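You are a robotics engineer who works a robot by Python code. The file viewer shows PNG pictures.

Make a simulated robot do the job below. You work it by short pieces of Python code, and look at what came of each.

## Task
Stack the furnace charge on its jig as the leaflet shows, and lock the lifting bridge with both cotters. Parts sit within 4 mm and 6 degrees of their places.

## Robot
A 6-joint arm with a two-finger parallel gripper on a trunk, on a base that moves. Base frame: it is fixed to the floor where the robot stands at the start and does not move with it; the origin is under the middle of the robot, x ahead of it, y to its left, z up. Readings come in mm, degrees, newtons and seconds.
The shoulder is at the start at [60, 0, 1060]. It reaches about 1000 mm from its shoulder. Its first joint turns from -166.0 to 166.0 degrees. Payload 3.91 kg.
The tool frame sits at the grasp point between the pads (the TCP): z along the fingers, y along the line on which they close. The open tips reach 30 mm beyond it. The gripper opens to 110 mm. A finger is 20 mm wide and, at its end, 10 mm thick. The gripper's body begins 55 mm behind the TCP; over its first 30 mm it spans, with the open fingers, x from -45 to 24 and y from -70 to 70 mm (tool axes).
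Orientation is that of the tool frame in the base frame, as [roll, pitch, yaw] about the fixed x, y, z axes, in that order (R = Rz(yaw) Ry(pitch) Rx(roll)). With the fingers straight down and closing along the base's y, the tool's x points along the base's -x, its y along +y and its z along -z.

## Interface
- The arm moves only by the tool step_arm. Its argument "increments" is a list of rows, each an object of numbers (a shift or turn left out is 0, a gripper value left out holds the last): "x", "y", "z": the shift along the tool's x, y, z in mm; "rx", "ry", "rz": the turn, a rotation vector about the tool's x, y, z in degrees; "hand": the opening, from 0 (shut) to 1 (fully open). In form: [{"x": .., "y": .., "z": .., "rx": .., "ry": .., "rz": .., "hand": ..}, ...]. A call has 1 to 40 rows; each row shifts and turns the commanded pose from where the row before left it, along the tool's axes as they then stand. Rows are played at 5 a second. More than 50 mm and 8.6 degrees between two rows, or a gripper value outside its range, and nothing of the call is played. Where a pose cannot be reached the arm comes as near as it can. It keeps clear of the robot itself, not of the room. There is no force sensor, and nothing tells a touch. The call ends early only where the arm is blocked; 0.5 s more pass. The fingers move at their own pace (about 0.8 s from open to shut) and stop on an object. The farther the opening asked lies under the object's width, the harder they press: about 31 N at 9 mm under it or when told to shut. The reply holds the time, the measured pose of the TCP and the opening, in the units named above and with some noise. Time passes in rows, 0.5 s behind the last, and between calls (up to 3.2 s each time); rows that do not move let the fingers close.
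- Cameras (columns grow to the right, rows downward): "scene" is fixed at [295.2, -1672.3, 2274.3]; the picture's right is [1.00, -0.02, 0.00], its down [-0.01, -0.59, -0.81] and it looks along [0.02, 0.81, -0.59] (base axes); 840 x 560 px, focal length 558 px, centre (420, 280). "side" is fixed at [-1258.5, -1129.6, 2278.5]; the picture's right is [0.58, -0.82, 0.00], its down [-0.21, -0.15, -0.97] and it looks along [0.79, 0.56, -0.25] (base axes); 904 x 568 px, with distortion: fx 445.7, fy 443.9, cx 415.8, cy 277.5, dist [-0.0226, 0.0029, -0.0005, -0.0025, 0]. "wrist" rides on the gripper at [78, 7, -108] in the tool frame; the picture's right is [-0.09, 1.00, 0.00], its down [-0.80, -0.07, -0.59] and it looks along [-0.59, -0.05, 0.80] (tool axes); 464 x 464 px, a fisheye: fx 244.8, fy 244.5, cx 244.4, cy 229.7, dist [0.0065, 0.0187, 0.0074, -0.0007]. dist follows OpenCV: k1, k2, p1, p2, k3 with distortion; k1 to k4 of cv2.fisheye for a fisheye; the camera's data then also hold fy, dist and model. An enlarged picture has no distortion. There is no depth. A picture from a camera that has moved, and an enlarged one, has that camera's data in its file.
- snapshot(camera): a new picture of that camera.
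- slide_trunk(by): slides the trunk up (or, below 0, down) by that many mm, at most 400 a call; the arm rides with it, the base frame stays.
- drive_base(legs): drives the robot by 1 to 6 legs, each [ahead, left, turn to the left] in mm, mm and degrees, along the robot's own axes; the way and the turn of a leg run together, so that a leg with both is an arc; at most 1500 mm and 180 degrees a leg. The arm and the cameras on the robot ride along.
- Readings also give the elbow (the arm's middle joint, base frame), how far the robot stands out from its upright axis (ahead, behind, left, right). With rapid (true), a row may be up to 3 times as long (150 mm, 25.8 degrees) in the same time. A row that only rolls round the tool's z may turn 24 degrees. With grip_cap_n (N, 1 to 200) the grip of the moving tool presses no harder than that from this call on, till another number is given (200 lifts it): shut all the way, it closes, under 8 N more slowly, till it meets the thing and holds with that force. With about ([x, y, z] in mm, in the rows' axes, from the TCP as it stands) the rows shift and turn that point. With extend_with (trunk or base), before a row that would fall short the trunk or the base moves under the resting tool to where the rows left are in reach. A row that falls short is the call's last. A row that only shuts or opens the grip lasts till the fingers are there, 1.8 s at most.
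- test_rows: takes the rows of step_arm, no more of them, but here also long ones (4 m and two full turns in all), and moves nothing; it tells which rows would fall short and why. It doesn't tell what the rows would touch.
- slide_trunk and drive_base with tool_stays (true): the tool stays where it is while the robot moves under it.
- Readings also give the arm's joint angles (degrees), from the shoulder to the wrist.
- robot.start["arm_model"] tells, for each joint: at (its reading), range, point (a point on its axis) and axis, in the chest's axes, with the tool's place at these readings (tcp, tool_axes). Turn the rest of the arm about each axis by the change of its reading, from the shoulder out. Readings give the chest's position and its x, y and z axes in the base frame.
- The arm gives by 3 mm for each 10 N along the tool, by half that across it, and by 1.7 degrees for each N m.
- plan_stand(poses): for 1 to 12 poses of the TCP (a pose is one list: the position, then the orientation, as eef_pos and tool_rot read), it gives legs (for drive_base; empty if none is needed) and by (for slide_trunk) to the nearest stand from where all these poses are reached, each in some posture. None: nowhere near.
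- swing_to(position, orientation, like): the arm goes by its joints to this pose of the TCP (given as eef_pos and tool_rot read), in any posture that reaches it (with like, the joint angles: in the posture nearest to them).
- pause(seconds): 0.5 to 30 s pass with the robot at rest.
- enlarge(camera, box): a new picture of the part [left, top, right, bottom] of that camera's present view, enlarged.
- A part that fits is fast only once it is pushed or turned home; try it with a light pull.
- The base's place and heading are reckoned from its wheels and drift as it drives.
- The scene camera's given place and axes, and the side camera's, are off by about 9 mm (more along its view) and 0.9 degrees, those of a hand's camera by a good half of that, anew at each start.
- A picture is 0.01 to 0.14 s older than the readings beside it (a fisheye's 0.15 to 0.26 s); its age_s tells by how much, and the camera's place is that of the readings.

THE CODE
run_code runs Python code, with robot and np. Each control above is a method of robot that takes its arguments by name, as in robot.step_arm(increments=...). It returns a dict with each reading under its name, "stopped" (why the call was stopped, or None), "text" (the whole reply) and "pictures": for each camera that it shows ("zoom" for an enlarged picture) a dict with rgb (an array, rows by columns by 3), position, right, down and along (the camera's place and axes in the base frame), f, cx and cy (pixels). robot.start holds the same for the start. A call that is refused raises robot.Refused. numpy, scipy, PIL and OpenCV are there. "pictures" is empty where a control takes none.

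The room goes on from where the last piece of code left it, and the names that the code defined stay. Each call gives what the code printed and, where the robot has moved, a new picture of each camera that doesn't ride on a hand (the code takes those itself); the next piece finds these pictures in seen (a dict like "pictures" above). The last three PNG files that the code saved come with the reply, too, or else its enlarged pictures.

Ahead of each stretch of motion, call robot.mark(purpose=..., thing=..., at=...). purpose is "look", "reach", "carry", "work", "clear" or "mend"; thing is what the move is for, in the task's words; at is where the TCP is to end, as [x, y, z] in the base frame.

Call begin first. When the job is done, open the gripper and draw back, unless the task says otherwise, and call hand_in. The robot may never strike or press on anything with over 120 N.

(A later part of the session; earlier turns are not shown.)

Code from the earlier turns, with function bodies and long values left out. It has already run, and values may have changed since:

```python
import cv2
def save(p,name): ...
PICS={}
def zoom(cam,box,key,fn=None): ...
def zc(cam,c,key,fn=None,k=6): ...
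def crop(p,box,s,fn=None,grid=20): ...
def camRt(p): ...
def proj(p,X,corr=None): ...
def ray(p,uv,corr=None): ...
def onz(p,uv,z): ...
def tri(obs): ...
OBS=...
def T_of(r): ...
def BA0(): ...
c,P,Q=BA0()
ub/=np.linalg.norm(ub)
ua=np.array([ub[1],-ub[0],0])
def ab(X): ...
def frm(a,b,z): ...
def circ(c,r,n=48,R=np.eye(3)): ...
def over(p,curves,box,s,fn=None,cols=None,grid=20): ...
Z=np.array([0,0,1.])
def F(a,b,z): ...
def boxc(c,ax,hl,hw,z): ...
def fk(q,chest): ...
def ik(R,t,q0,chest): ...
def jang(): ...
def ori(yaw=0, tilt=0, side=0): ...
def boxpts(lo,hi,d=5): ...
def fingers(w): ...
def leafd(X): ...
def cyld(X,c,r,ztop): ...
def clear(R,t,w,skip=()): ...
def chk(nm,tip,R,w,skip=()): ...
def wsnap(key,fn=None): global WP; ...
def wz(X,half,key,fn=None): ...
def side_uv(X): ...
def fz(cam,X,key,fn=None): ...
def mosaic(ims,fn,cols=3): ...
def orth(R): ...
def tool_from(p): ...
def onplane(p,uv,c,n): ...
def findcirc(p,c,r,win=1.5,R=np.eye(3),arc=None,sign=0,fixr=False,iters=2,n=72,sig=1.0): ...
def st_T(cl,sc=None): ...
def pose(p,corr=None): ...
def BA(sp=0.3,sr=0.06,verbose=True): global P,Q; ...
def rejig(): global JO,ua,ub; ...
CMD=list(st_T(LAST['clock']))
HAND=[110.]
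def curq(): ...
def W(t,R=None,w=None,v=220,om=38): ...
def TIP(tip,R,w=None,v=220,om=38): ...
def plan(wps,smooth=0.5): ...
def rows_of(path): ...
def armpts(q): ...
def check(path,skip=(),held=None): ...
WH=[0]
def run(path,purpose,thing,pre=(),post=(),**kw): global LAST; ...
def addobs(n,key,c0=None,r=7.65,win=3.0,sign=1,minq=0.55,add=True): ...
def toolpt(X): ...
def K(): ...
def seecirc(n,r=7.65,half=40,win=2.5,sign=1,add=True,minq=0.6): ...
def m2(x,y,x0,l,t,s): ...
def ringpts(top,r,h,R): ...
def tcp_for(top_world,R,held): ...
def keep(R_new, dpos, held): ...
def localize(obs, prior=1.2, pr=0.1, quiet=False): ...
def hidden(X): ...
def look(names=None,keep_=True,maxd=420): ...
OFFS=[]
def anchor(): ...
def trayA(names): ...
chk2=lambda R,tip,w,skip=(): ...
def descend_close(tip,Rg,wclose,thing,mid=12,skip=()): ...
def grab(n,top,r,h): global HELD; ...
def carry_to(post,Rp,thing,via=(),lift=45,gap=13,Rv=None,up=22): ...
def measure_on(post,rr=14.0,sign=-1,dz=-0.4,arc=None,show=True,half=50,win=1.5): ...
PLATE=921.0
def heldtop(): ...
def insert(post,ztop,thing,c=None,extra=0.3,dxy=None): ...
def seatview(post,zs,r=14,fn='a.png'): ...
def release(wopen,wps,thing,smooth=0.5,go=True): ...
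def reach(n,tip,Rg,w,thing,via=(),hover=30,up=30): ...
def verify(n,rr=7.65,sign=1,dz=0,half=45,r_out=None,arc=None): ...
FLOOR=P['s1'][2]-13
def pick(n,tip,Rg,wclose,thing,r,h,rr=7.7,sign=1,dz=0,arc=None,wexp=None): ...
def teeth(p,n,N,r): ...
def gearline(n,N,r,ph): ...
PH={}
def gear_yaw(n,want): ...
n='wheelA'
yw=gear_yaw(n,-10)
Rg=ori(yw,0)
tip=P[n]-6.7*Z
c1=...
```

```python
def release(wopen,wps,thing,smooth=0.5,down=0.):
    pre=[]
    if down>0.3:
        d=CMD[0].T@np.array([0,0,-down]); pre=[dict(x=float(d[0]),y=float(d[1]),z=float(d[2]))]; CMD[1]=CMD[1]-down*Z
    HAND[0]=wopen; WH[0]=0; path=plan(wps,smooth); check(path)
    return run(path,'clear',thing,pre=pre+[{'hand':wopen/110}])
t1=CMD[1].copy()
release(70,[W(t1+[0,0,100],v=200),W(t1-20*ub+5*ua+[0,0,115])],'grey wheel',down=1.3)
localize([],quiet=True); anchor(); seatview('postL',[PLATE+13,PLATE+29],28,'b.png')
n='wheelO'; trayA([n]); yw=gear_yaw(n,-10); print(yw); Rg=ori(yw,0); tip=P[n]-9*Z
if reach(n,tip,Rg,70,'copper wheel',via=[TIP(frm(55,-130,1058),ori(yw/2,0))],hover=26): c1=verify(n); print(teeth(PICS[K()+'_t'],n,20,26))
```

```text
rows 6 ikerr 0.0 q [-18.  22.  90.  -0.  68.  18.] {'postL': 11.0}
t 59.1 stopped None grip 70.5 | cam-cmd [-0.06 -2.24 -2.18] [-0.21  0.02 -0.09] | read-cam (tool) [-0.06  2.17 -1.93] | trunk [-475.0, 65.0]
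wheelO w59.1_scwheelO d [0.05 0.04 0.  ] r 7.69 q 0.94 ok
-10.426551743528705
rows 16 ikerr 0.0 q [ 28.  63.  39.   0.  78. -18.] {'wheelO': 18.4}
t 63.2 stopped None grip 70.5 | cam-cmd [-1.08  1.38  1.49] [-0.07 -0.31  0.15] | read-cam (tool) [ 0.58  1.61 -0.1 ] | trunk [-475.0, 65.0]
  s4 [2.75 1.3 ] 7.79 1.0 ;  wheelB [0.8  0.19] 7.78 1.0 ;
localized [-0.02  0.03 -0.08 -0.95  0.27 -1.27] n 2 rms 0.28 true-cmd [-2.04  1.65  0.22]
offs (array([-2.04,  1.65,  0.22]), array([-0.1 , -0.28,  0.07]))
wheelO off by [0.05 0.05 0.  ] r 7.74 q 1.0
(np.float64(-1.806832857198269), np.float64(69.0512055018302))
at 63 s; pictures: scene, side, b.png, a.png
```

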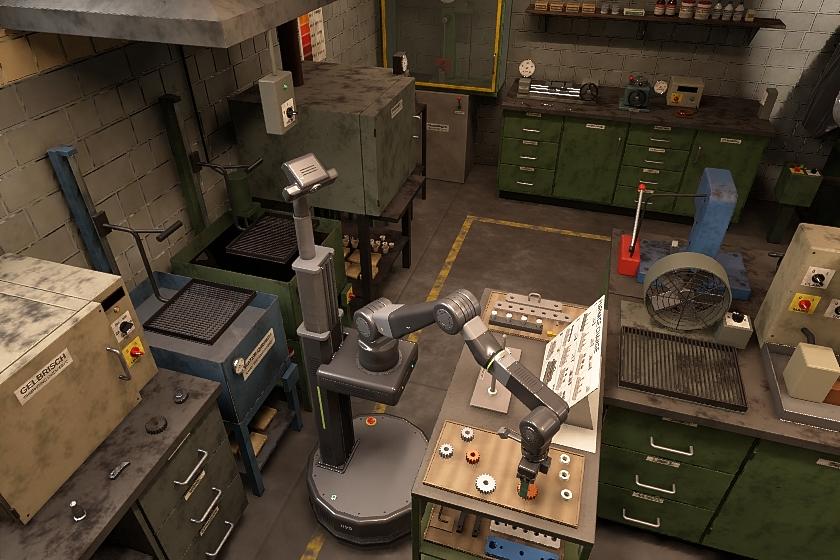

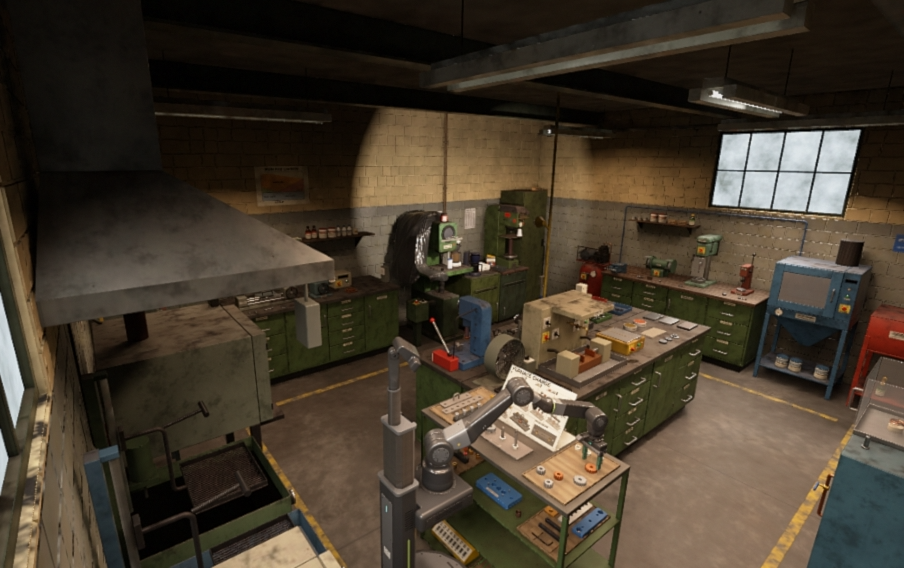

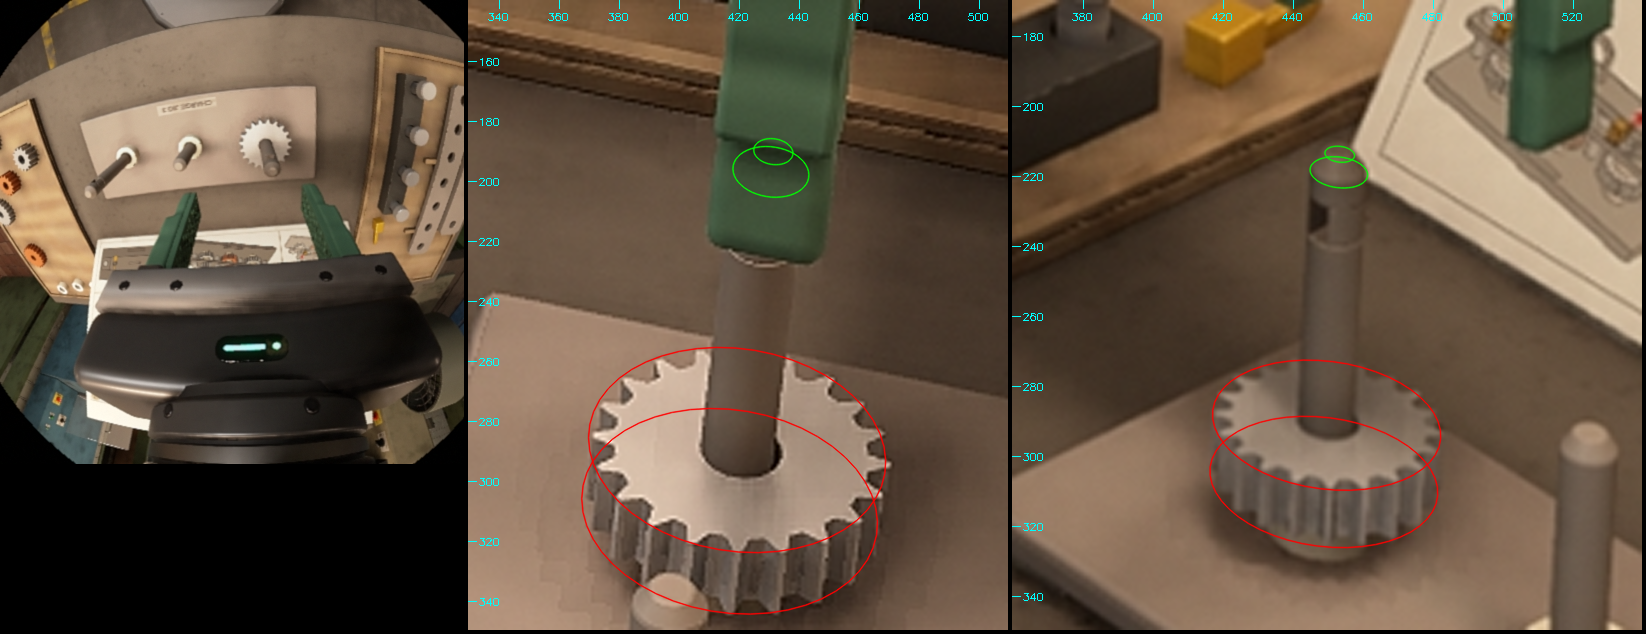

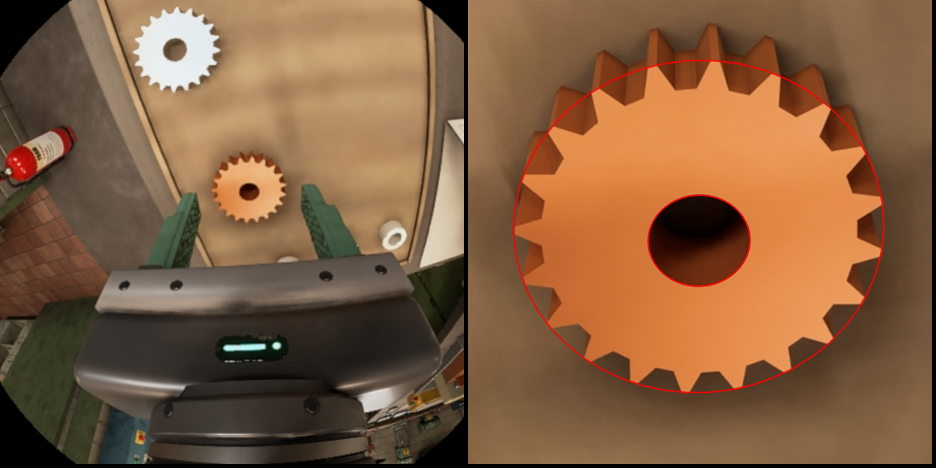

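```python
if pick(n,tip,Rg,45,'copper wheel',28,16,rr=7.75,wexp=54.4):
    path=carry_to('postM',ori(0,0),'copper wheel',via=[frm(55,-130,1068),frm(12,-28,1064)],Rv=ori(-3,0),up=24)
    run(path,'carry','copper wheel'); look(); anchor(); print(OFFS[-1]); c1=measure_on('postM',rr=7.75,sign=1,dz=0,half=60)
```

```text
rows 4 ikerr 0.0 q [ 28.  64.  40.   0.  75. -18.] {'floor': 5.9}
t 65.0 stopped None grip 53.6 | cam-cmd [ 0.86 -0.08  0.  ] [ 0.05 -0.23  0.16] | read-cam (tool) [ 0.05  1.18 -0.38] | trunk [-475.0, 65.0]
  wheelB [ 0.9  -0.68] 7.71 1.0 ;
localized [ 0.    0.01 -0.01 -0.6   1.2   0.31] n 1 rms 0.1 true-cmd [0.27 1.12 0.31]
offs (array([0.27, 1.12, 0.31]), array([ 0.05, -0.22,  0.15]))
wheelO off by [0.54 0.98 0.  ] r 7.74 q 1.0
held [-0.24 -0.05 21.31]
rows 16 ikerr 0.0 q [-10.  25.  96.  -0.  60.   9.] {'floor': 11.8, 'h_postM': 24.6, 'h_postR': 22.7}
t 69.3 stopped None grip 53.6 | cam-cmd [ 0.93 -1.98 -0.64] [ 0.09  0.07 -0.35] | read-cam (tool) [-2.01  0.25 -0.15] | trunk [-475.0, 65.0]
  postL [-0.48 -0.26] 3.66 0.83 ;  postR [-0.32 -0.13] 3.79 0.93 ;  postM [-1.2   0.55] 5.17 0.58 REJ;  pinionA [-0.39  0.39] 7.64 0.99 ;
localized [-0.02 -0.01 -0.    1.31 -0.    0.23] n 3 rms 0.38 true-cmd [ 2.24 -1.98 -0.41]
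(69.3, array([ 2.24, -1.98, -0.41]), array([ 0.08,  0.06, -0.35]))
held moved in grip [-0.09 -0.01  0.  ] r 7.72 q 1.0 tilt [-0.01  0.27]
need [ -2.13   1.96 -28.59]
at 69 s; pictures: scene, side, b.png, a.png
```

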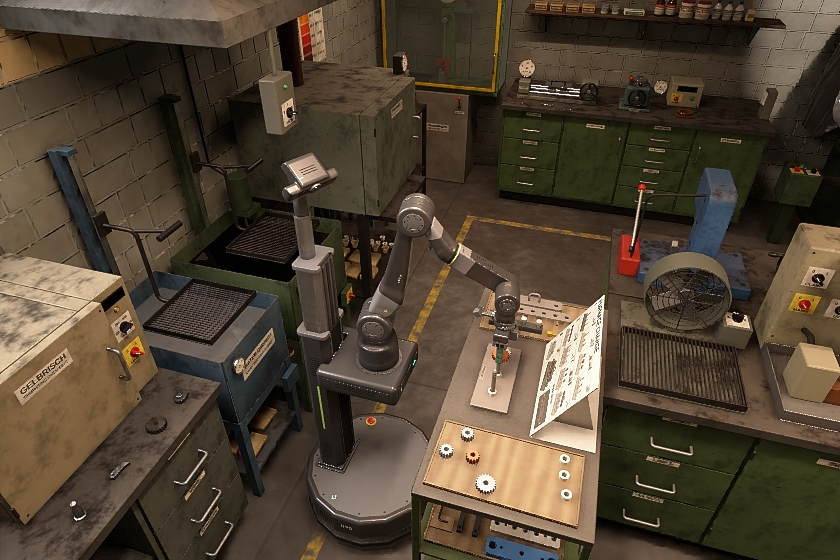

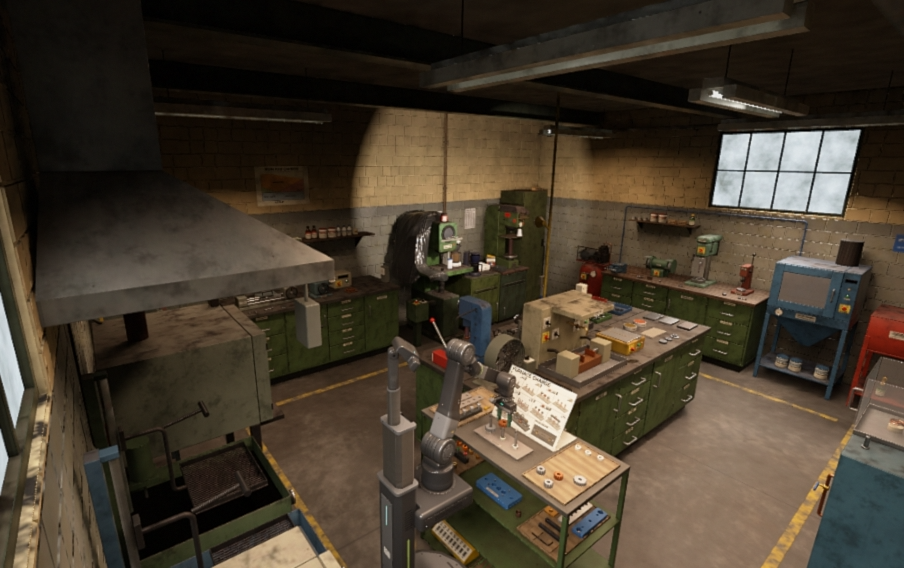

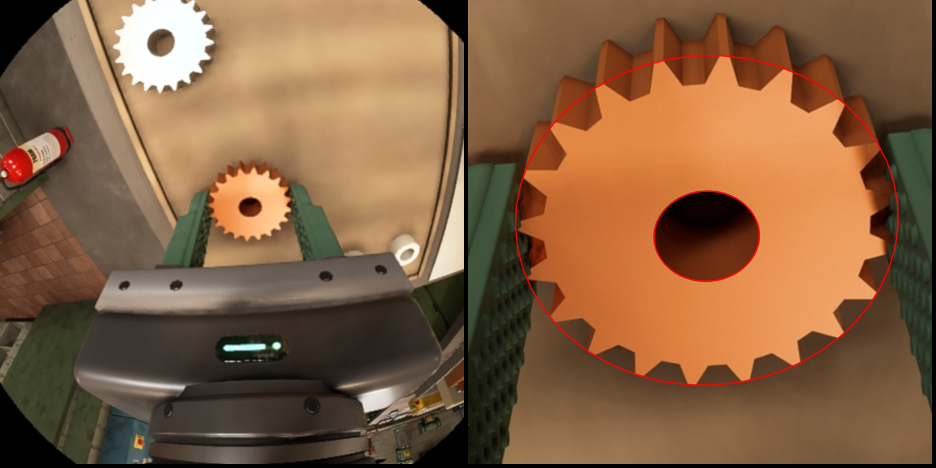

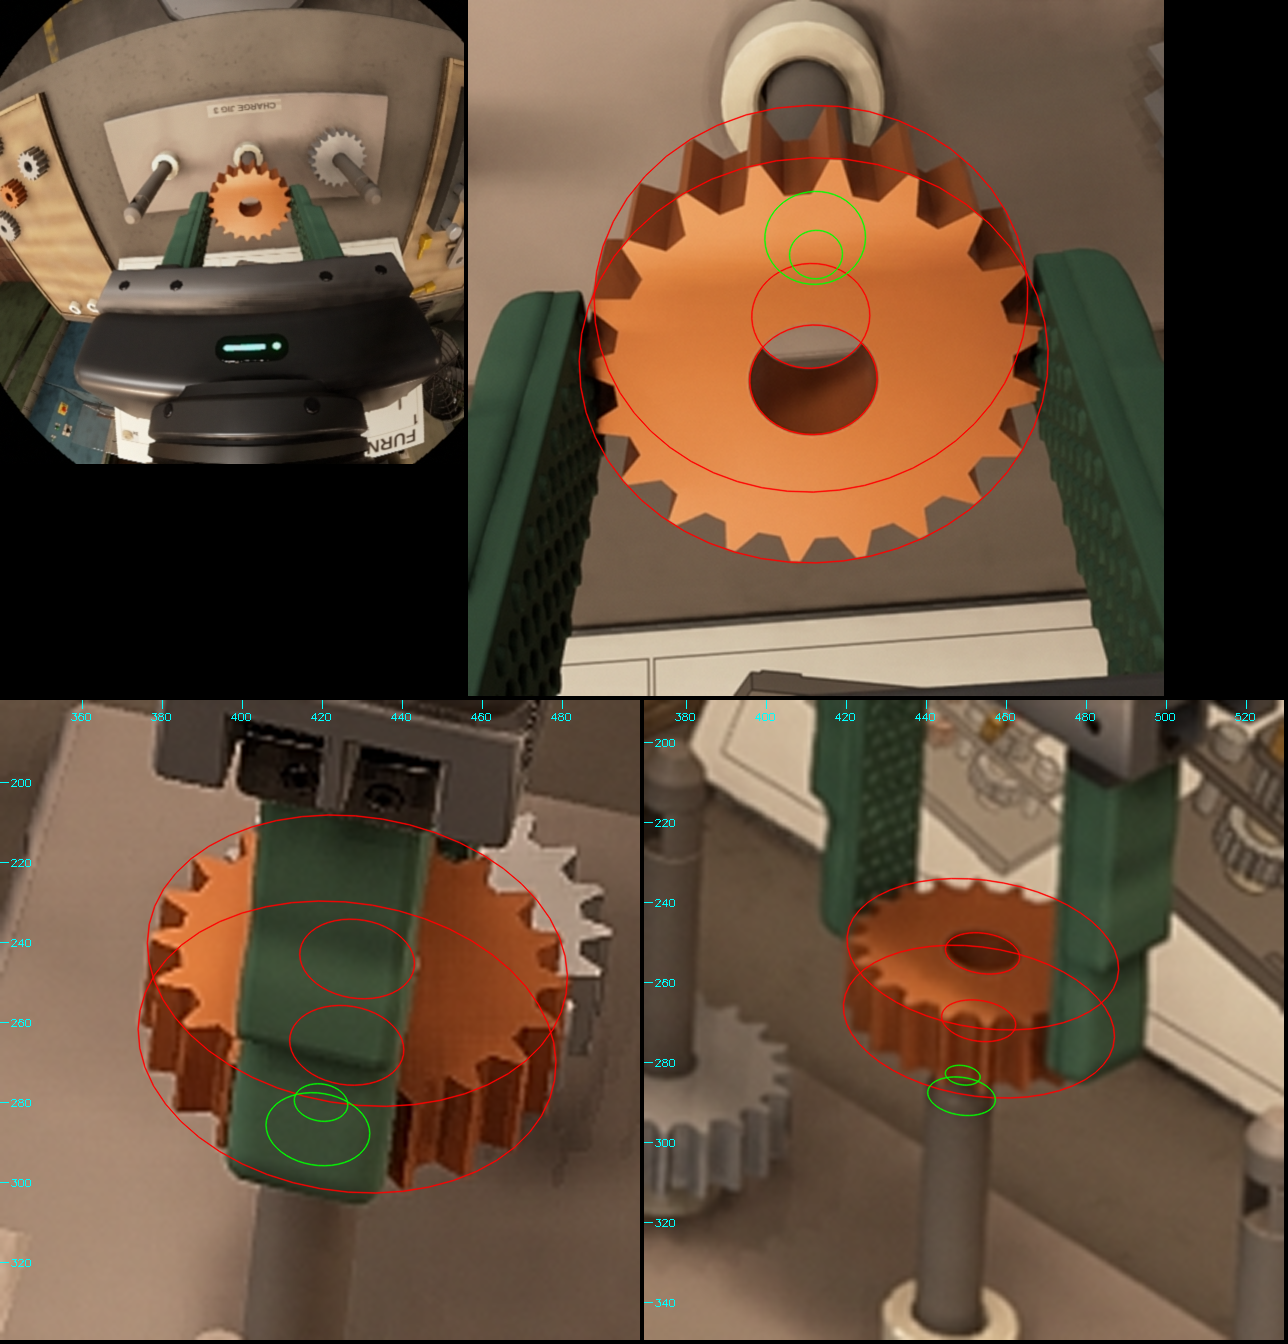

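```python
insert('postM',PLATE+29,'copper wheel',c=c1,extra=1.0); localize([]); anchor(); print(OFFS[-1],heldtop()); seatview('postM',[PLATE+13,PLATE+29],28)
```

```text
shift [-2.13  1.96  0.  ] gap 12.6 dz -71.2
rows 9 ikerr 0.0 q [-10.  32. 100.  -0.  48.   9.] {'postM': 19.7, 'postL': 18.9, 'postR': 19.3}
t 71.2 stopped None grip 53.6 | cam-cmd [-0.33  2.61  0.69] [ 0.11 -0.06 -0.32] | read-cam (tool) [-1.2  -1.58  0.1 ] | trunk [-475.0, 65.0]
localized [ 0.    0.    0.    0.31 -0.94 -0.05] n 0 rms 0 true-cmd [-0.02  1.67  0.64]
(71.2, array([-0.02,  1.67,  0.64]), array([ 0.11, -0.06, -0.32])) [ 588.42 -363.14  949.64]
at 71 s; pictures: scene, side, a.png
```

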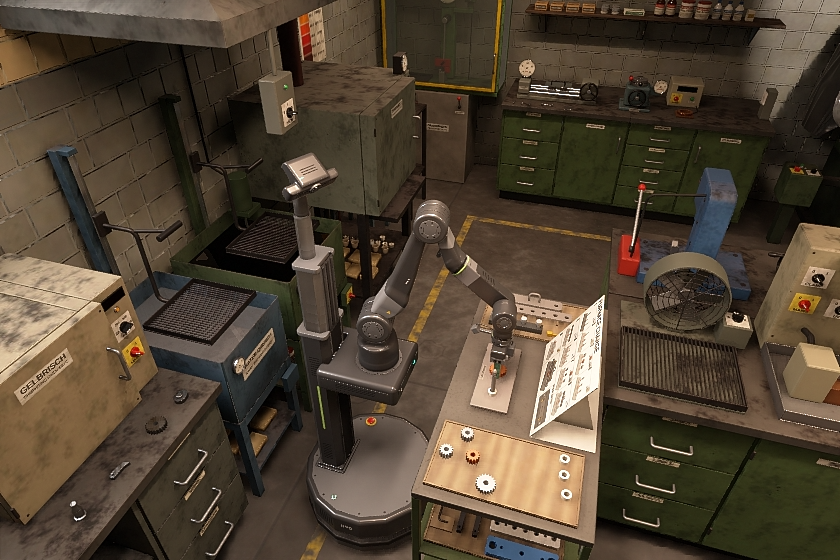

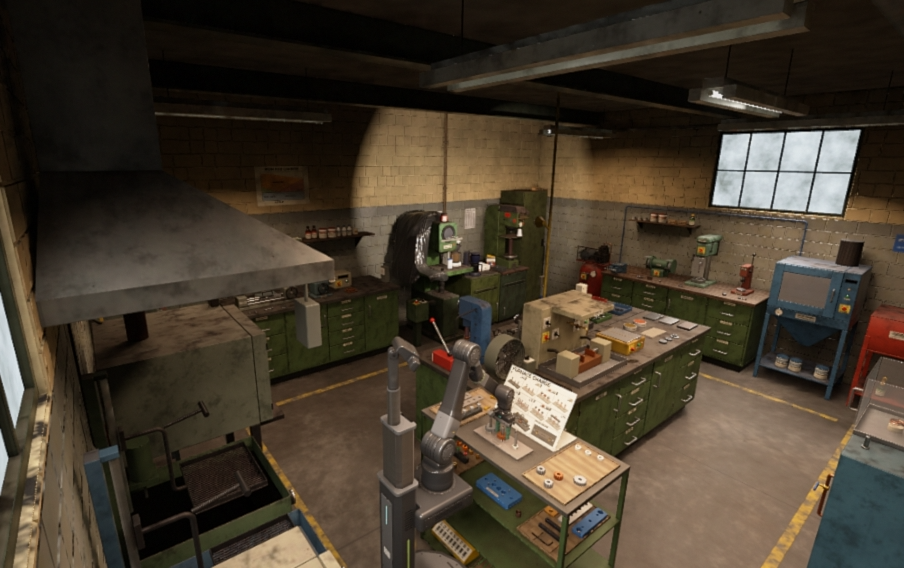

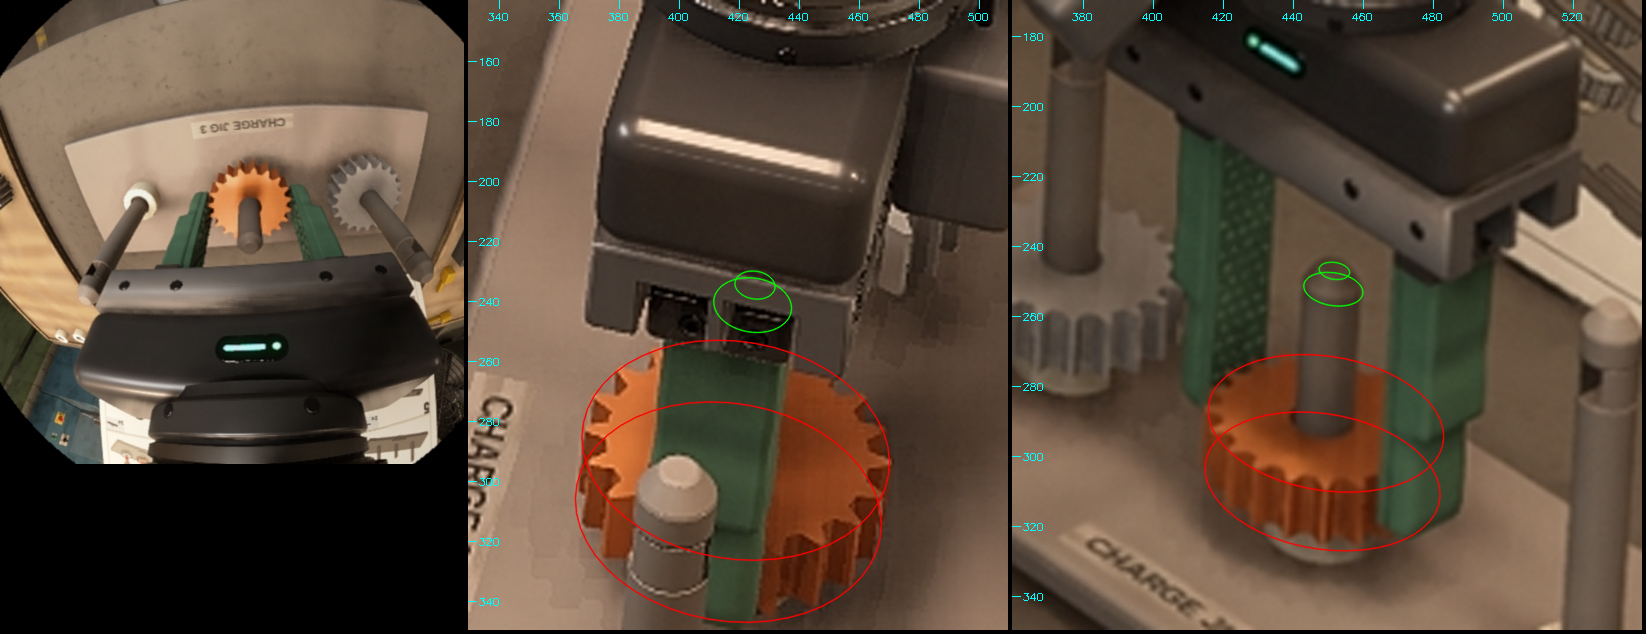

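```python
t1=CMD[1].copy()
release(69,[W(t1+[0,0,100],v=200),W(t1-18*ub+5*ua+[0,0,117])],'copper wheel',down=0.5)
localize([],quiet=True); anchor(); seatview('postM',[PLATE+13,PLATE+29],28,'b.png')
n='wheelB'; trayA([n]); yw=gear_yaw(n,-10); print(yw); Rg=ori(yw,0); tip=P[n]-6.7*Z
if reach(n,tip,Rg,70,'grey wheel',via=[TIP(frm(20,-150,1055),ori(yw/2,0))],hover=24): c1=verify(n); print(teeth(PICS[K()+'_t'],n,20,26))
```

```text
rows 6 ikerr 0.0 q [-7. 21. 91. -0. 67.  7.] {'postL': 19.0, 'postR': 22.2}
t 73.6 stopped None grip 68.5 | cam-cmd [-0.68  0.34 -0.73] [ 0.11  0.01 -0.36] | read-cam (tool) [ 0.14 -0.29 -0.88] | trunk [-475.0, 65.0]
wheelB w73.6_scwheelB d [-0.13 -0.12  0.  ] r 7.68 q 0.97 ok
-11.888721259042796
rows 14 ikerr 0.0 q [ 35.  52.  60.   0.  68. -23.] {'wheelB': 18.7}
t 77.8 stopped None grip 69.7 | cam-cmd [-0.38 -1.93 -1.63] [ 0.01 -0.18 -0.16] | read-cam (tool) [ 0.08  0.66 -0.01] | trunk [-475.0, 65.0]
  pinionA [ 0.41 -0.62] 7.68 1.0 ;  pinionO [ 0.37 -0.38] 7.71 1.0 ;
localized [ 0.02  0.01  0.01 -0.31  0.59  0.34] n 2 rms 0.1 true-cmd [-0.69 -1.34 -1.3 ]
offs (array([-0.69, -1.34, -1.3 ]), array([ 0.03, -0.18, -0.15]))
wheelB off by [-0.18 -0.01  0.  ] r 7.73 q 1.0
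(np.float64(-3.202632009845073), np.float64(95.94335291963617))
at 78 s; pictures: scene, side, b.png, a.png
```

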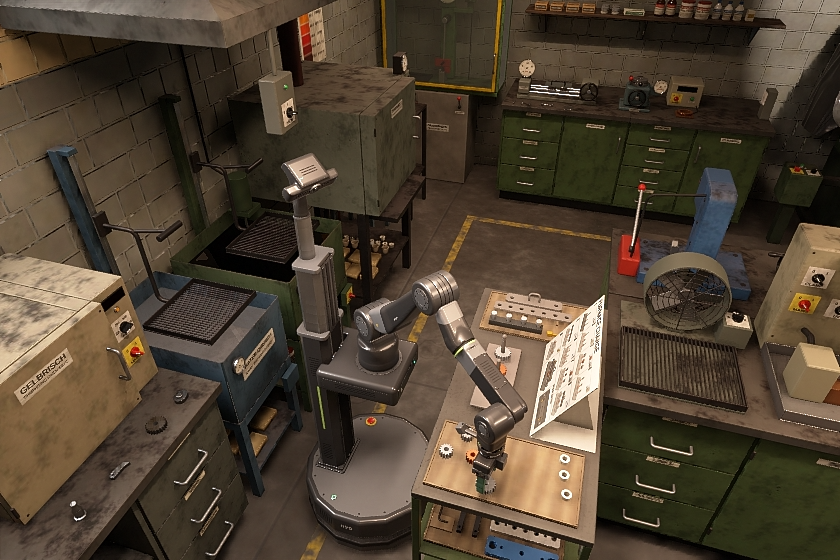

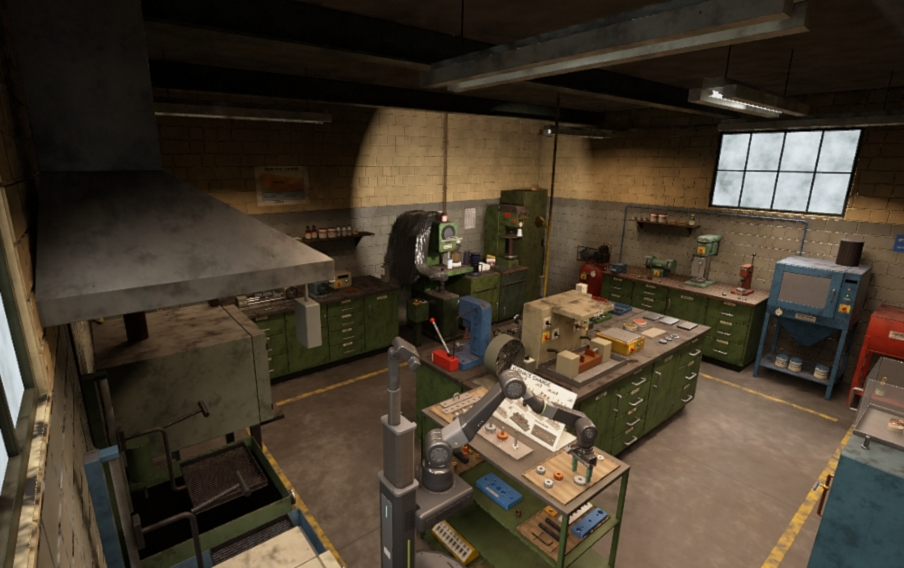

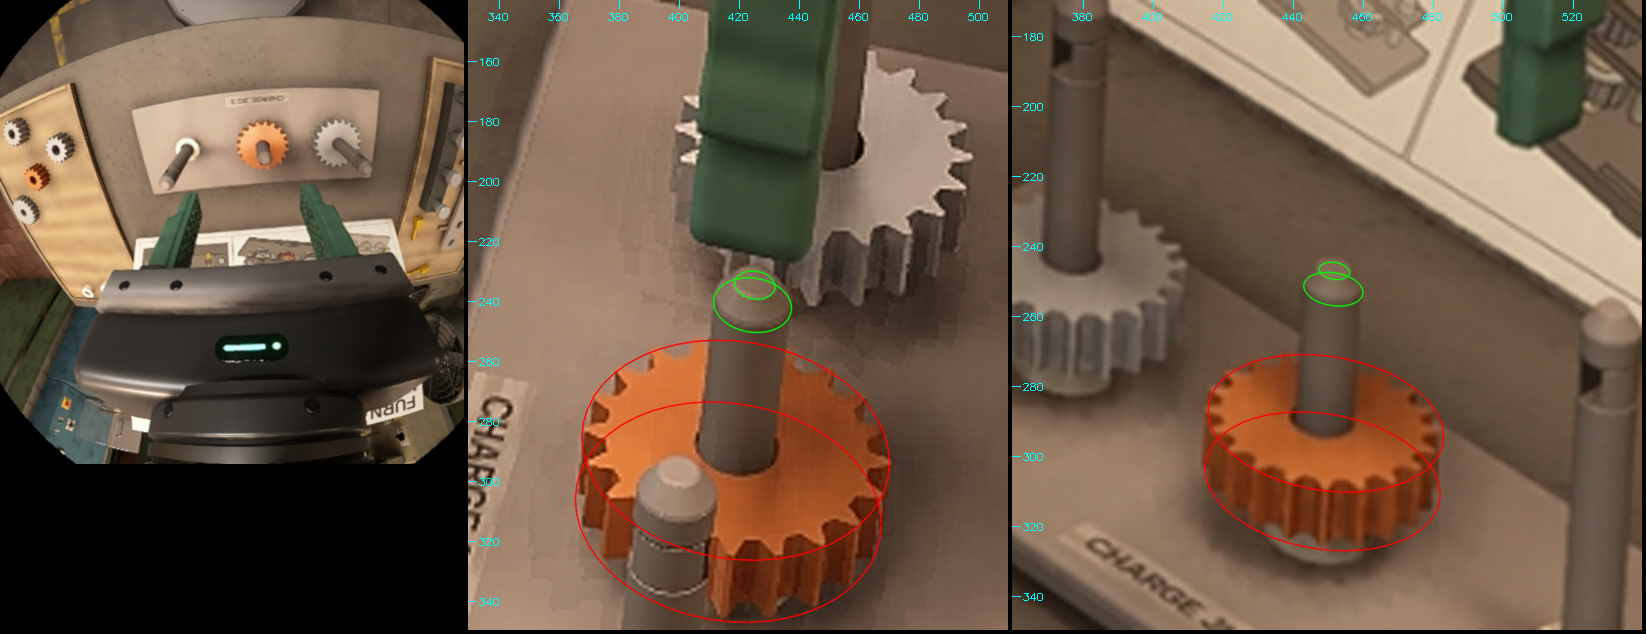

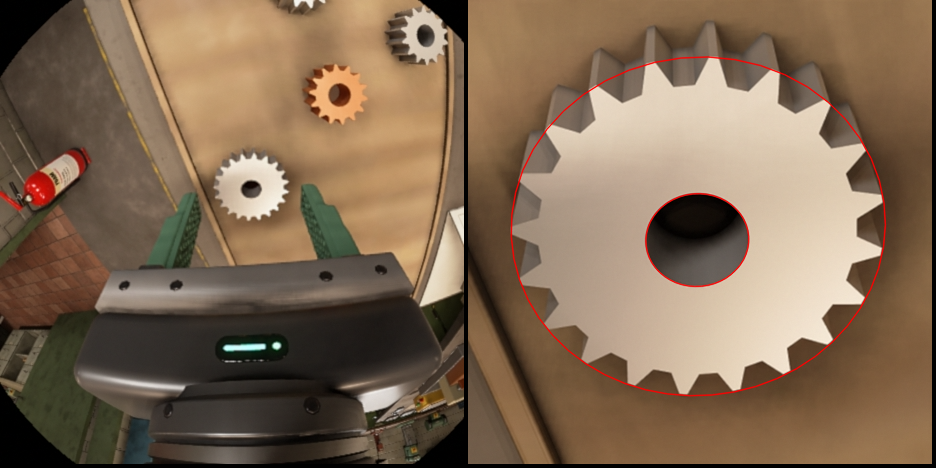

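```python
def jigshift():
    out=[]
    for cam,key,c in[('scene','sc_jig',(500,372)),('side','sd_jig',(503,440))]:
        p=zc(cam,c,'tmp'); 
        pts={'scene':[(240,478),(462,528),(316,280)],'side':[(275,226),(533,402),(629,348),(406,301)]}[cam]
        for x,y in pts:
            A=cv2.cvtColor(PICS[key]['rgb'][y-22:y+22,x-22:x+22],cv2.COLOR_RGB2GRAY).astype(np.float32); B=cv2.cvtColor(p['rgb'][y-22:y+22,x-22:x+22],cv2.COLOR_RGB2GRAY).astype(np.float32)
            try: cc,M=cv2.findTransformECC(A,B,np.eye(2,3,dtype=np.float32),cv2.MOTION_TRANSLATION); out.append((cam,np.round(M[:,2],2).tolist(),round(cc,2)))
            except Exception as e: out.append((cam,None))
    print('jig shift px',[(o[0],np.round(o[1],2).tolist(),o[2]) if o[1] else o for o in out])
jigshift()
FF=np.array([-1.0,1.3,1.0])
def carry_to(post,Rp,thing,via=(),lift=45,gap=13,Rv=None,up=22,ff=None):
    hov=P[post]+[0,0,gap+HELD['h']]+(FF if ff is None else ff); ht=HELD['top']
    wp=[W(CMD[1]+[0,0,lift],v=130)]+[W(tcp_for(v_,Rp if Rv is None else Rv,ht),Rp if Rv is None else Rv) for v_ in via]+[W(tcp_for(hov+[0,0,up],Rp,ht),Rp),W(tcp_for(hov,Rp,ht),v=70)]
    path=plan(wp); check(path,[],ringpts(ht,HELD['r'],HELD['h'],HELD['R'])); return path
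if pick(n,tip,Rg,45,'grey wheel',28,16,rr=7.75,wexp=54.2):
    path=carry_to('postR',ori(0,0),'grey wheel',via=[frm(15,-185,1070)],Rv=ori(-3,0),up=22)
    run(path,'carry','grey wheel'); look(); anchor(); print(OFFS[-1]); c1=measure_on('postR',rr=7.75,sign=1,dz=0,half=60)
```

```text
jig shift px [('scene', [-0.24, 0.35], 0.98), ('scene', None), ('scene', None), ('side', None), ('side', [-0.31, 0.49], 0.98), ('side', [0.01, -0.11], 1.0), ('side', [-0.88, 0.04], 0.9)]
rows 4 ikerr 0.0 q [ 35.  54.  61.   0.  65. -23.] {'floor': 8.2}
t 79.6 stopped None grip 53.9 | cam-cmd [0.24 0.44 0.83] [ 0.09 -0.03 -0.15] | read-cam (tool) [-0.88 -0.59 -1.45] | trunk [-475.0, 65.0]
  pinionA [ 0.9  -0.26] 7.76 1.0 ;  pinionO [ 0.88 -0.67] 7.77 1.0 ;
localized [-0.02 -0.    0.01 -0.45  0.35  0.18] n 2 rms 0.14 true-cmd [-0.21  0.79  1.02]
offs (array([-0.21,  0.79,  1.02]), array([ 0.08, -0.03, -0.14]))
wheelB off by [0.17 0.63 0.  ] r 7.72 q 1.0
held [-0.41  0.02 24.32]
rows 14 ikerr 0.0 q [ 2. 22. 92. -0. 66. -2.] {'floor': 14.7, 'h_postR': 23.9}
t 83.3 stopped None grip 53.9 | cam-cmd [ 0.35 -0.48 -0.18] [-0.15 -0.19  0.1 ] | read-cam (tool) [ 0.21 -0.19 -0.99] | trunk [-475.0, 65.0]
  postL [-0.06  1.26] 3.78 0.97 ;  postR [ 0.11 -0.83] 2.79 0.55 REJ;  postM [-0.68  0.84] 4.19 0.79 ;  pinionA [-0.78  1.03] 7.66 1.0 ;  pinionB [-0.7   1.38] 7.59 0.93 ;  pinionO [-0.89  1.34] 7.61 0.96 ;
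localized [-0.12  0.01  0.02  0.63 -0.68  0.29] n 5 rms 0.35 true-cmd [ 0.98 -1.16  0.11]
(83.3, array([ 0.98, -1.16,  0.11]), array([-0.27, -0.19,  0.12]))
held moved in grip [-0.02 -0.11  0.  ] r 7.74 q 1.0 tilt [-0.35 -0.17]
need [ -0.04   0.08 -30.12]
at 83 s; pictures: scene, side, b.png, a.png
```

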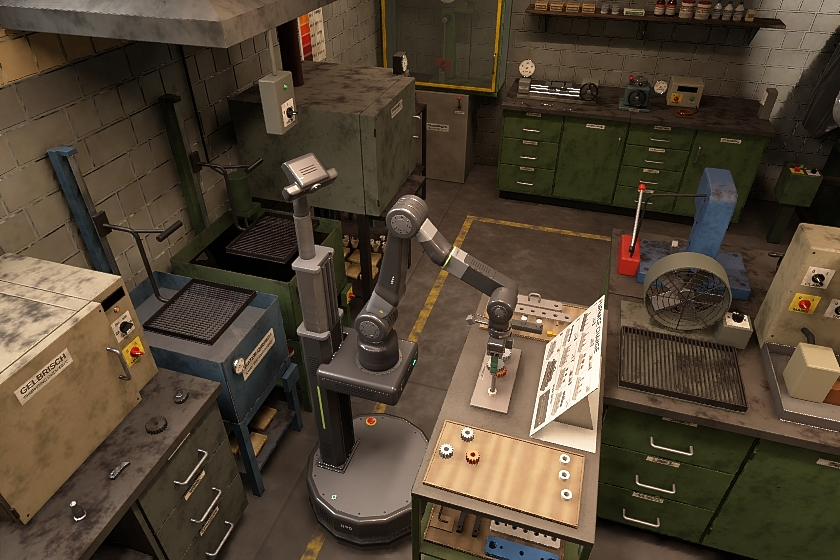

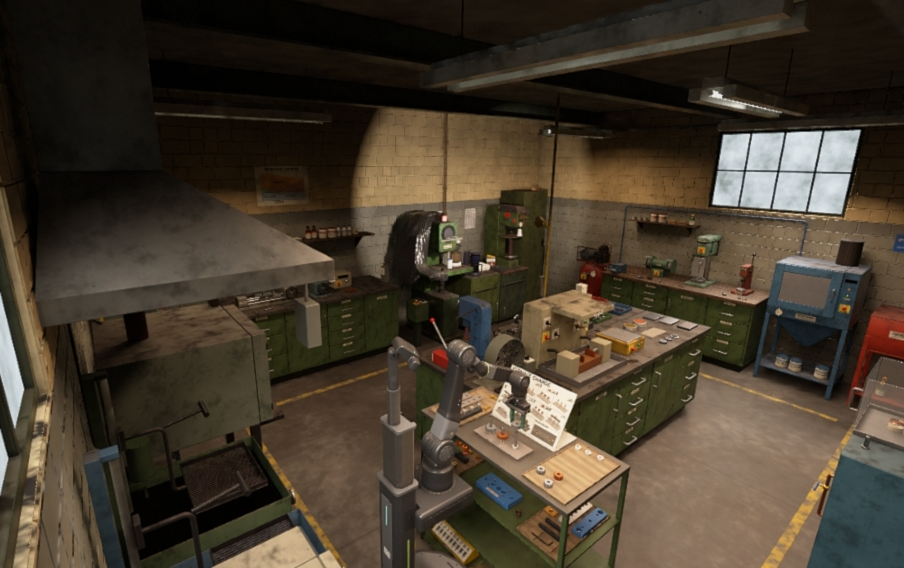

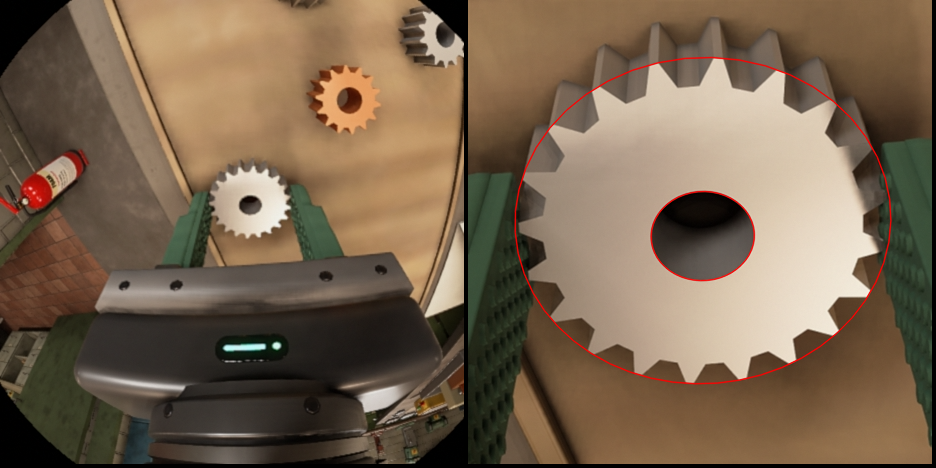

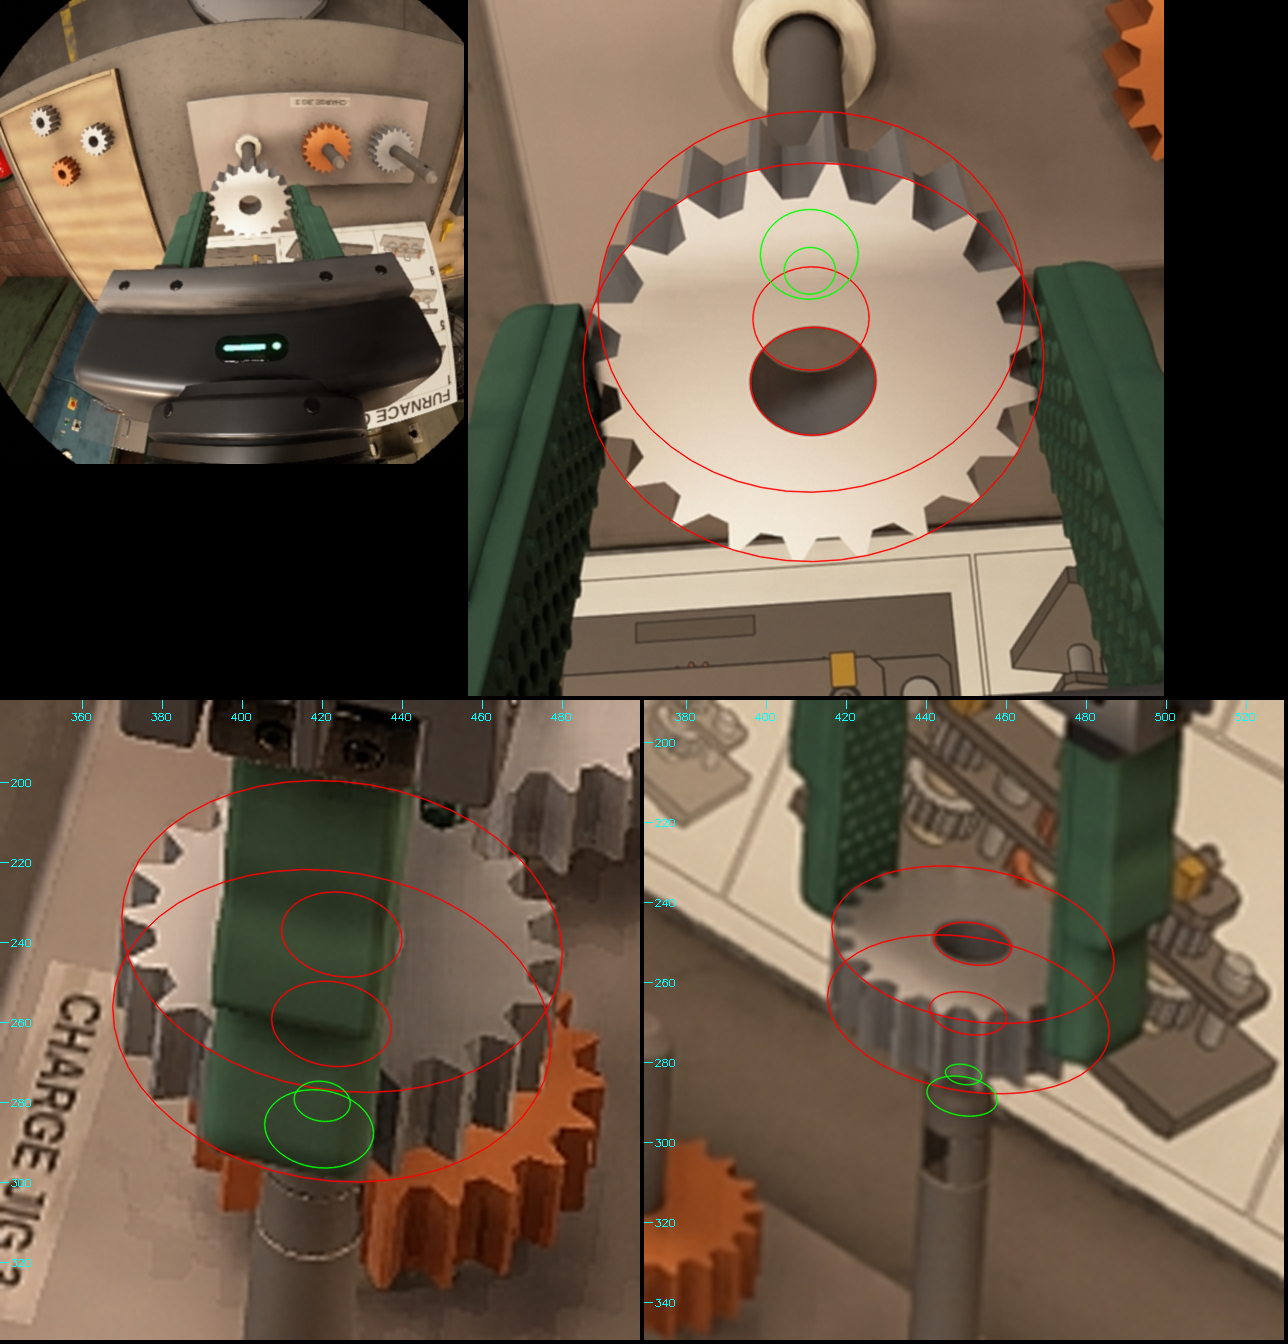

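```python
insert('postR',PLATE+29,'grey wheel',c=c1,extra=1.0); localize([]); anchor(); print(OFFS[-1],heldtop()); seatview('postR',[PLATE+13,PLATE+29],28)
for n,opts in [('s6',[(0,-10),(-20,-12),(20,-12),(0,-15)]),('s5',[(0,-15),(20,-15),(40,-15),(60,-15)]),('s4',[(0,-20),(20,-20),(40,-20),(60,-20),(40,-15),(30,-25)])]:
    for y_,t_ in opts:
        print(n,y_,t_,end=' '); chk2(ori(y_,t_),np.r_[P[n][:2],FLOOR+5.0],40,[n]+(['s6'] if n=='s5' else ['s6','s5'] if n=='s4' else []))
```

```text
shift [-0.04  0.08  0.  ] gap 14.1 dz -106.6
rows 11 ikerr 0.0 q [ 2. 32. 99. -0. 49. -2.] {'postR': 2.8}
t 85.7 stopped None grip 53.9 | cam-cmd [-1.72  1.67  0.06] [-0.24 -0.21  0.21] | read-cam (tool) [-2.3  -0.7  -1.91] | trunk [-475.0, 65.0]
localized [ 0.    0.    0.    0.98 -0.69  0.96] n 0 rms 0 true-cmd [-0.74  0.98  1.02]
(85.7, array([-0.74,  0.98,  1.02]), array([-0.24, -0.21,  0.21])) [ 560.41 -444.52  950.02]
s6 0 -10 rows 1 ikerr 0.0 q [ 25.  72.  24.   4.  75. -26.] {'s5': 8.5, 'floor': 2.5}
s6 -20 -12 rows 1 ikerr 0.0 q [24. 70. 30.  1. 69. -5.] {'s5': 10.4, 'floor': 2.1}
s6 20 -12 rows 1 ikerr 0.0 q [ 27.  73.  22.   9.  77. -48.] {'s5': 8.9, 'floor': 2.1}
s6 0 -15 rows 1 ikerr 0.0 q [ 26.  69.  31.   7.  67. -28.] {'s5': 8.5, 'floor': 1.6}
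s5 0 -15 rows 1 ikerr 0.0 q [ 22.  63.  44.   7.  60. -25.] {'s4': 2.4, 'floor': 1.6}
s5 20 -15 rows 1 ikerr 0.0 q [ 23.  65.  39.  11.  66. -48.] {'s4': 1.3, 'floor': 1.6}
s5 40 -15 rows 1 ikerr 0.0 q [ 24.  67.  33.  14.  74. -68.] {'s4': 8.7, 'floor': 1.6}
s5 60 -15 rows 1 ikerr 0.0 q [ 25.  71.  25.  15.  83. -87.] {'s4': 20.7, 'floor': 1.6}
s4 0 -20 rows 1 ikerr 0.0 q [ 18.  58.  55.   8.  48. -23.] {'leaf': 0.0, 'floor': 0.8}
s4 20 -20 rows 1 ikerr 0.0 q [ 21.  59.  50.  16.  56. -48.] {'leaf': 5.1, 'floor': 0.8}
s4 40 -20 rows 1 ikerr 0.0 q [ 22.  62.  44.  19.  66. -69.] {'leaf': 17.3, 'floor': 0.8}
s4 60 -20 rows 1 ikerr 0.0 q [ 23.  66.  35.  20.  77. -88.] {'floor': 0.8}
s4 40 -15 rows 1 ikerr 0.0 q [ 21.  63.  42.  14.  68. -65.] {'leaf': 12.4, 'floor': 1.6, 'armleaf': 22.5}
s4 30 -25 rows 1 ikerr 0.0 q [ 23.  60.  49.  24.  58. -64.] {'leaf': 14.3, 'floor': -0.0}
at 86 s; pictures: scene, side, a.png
```

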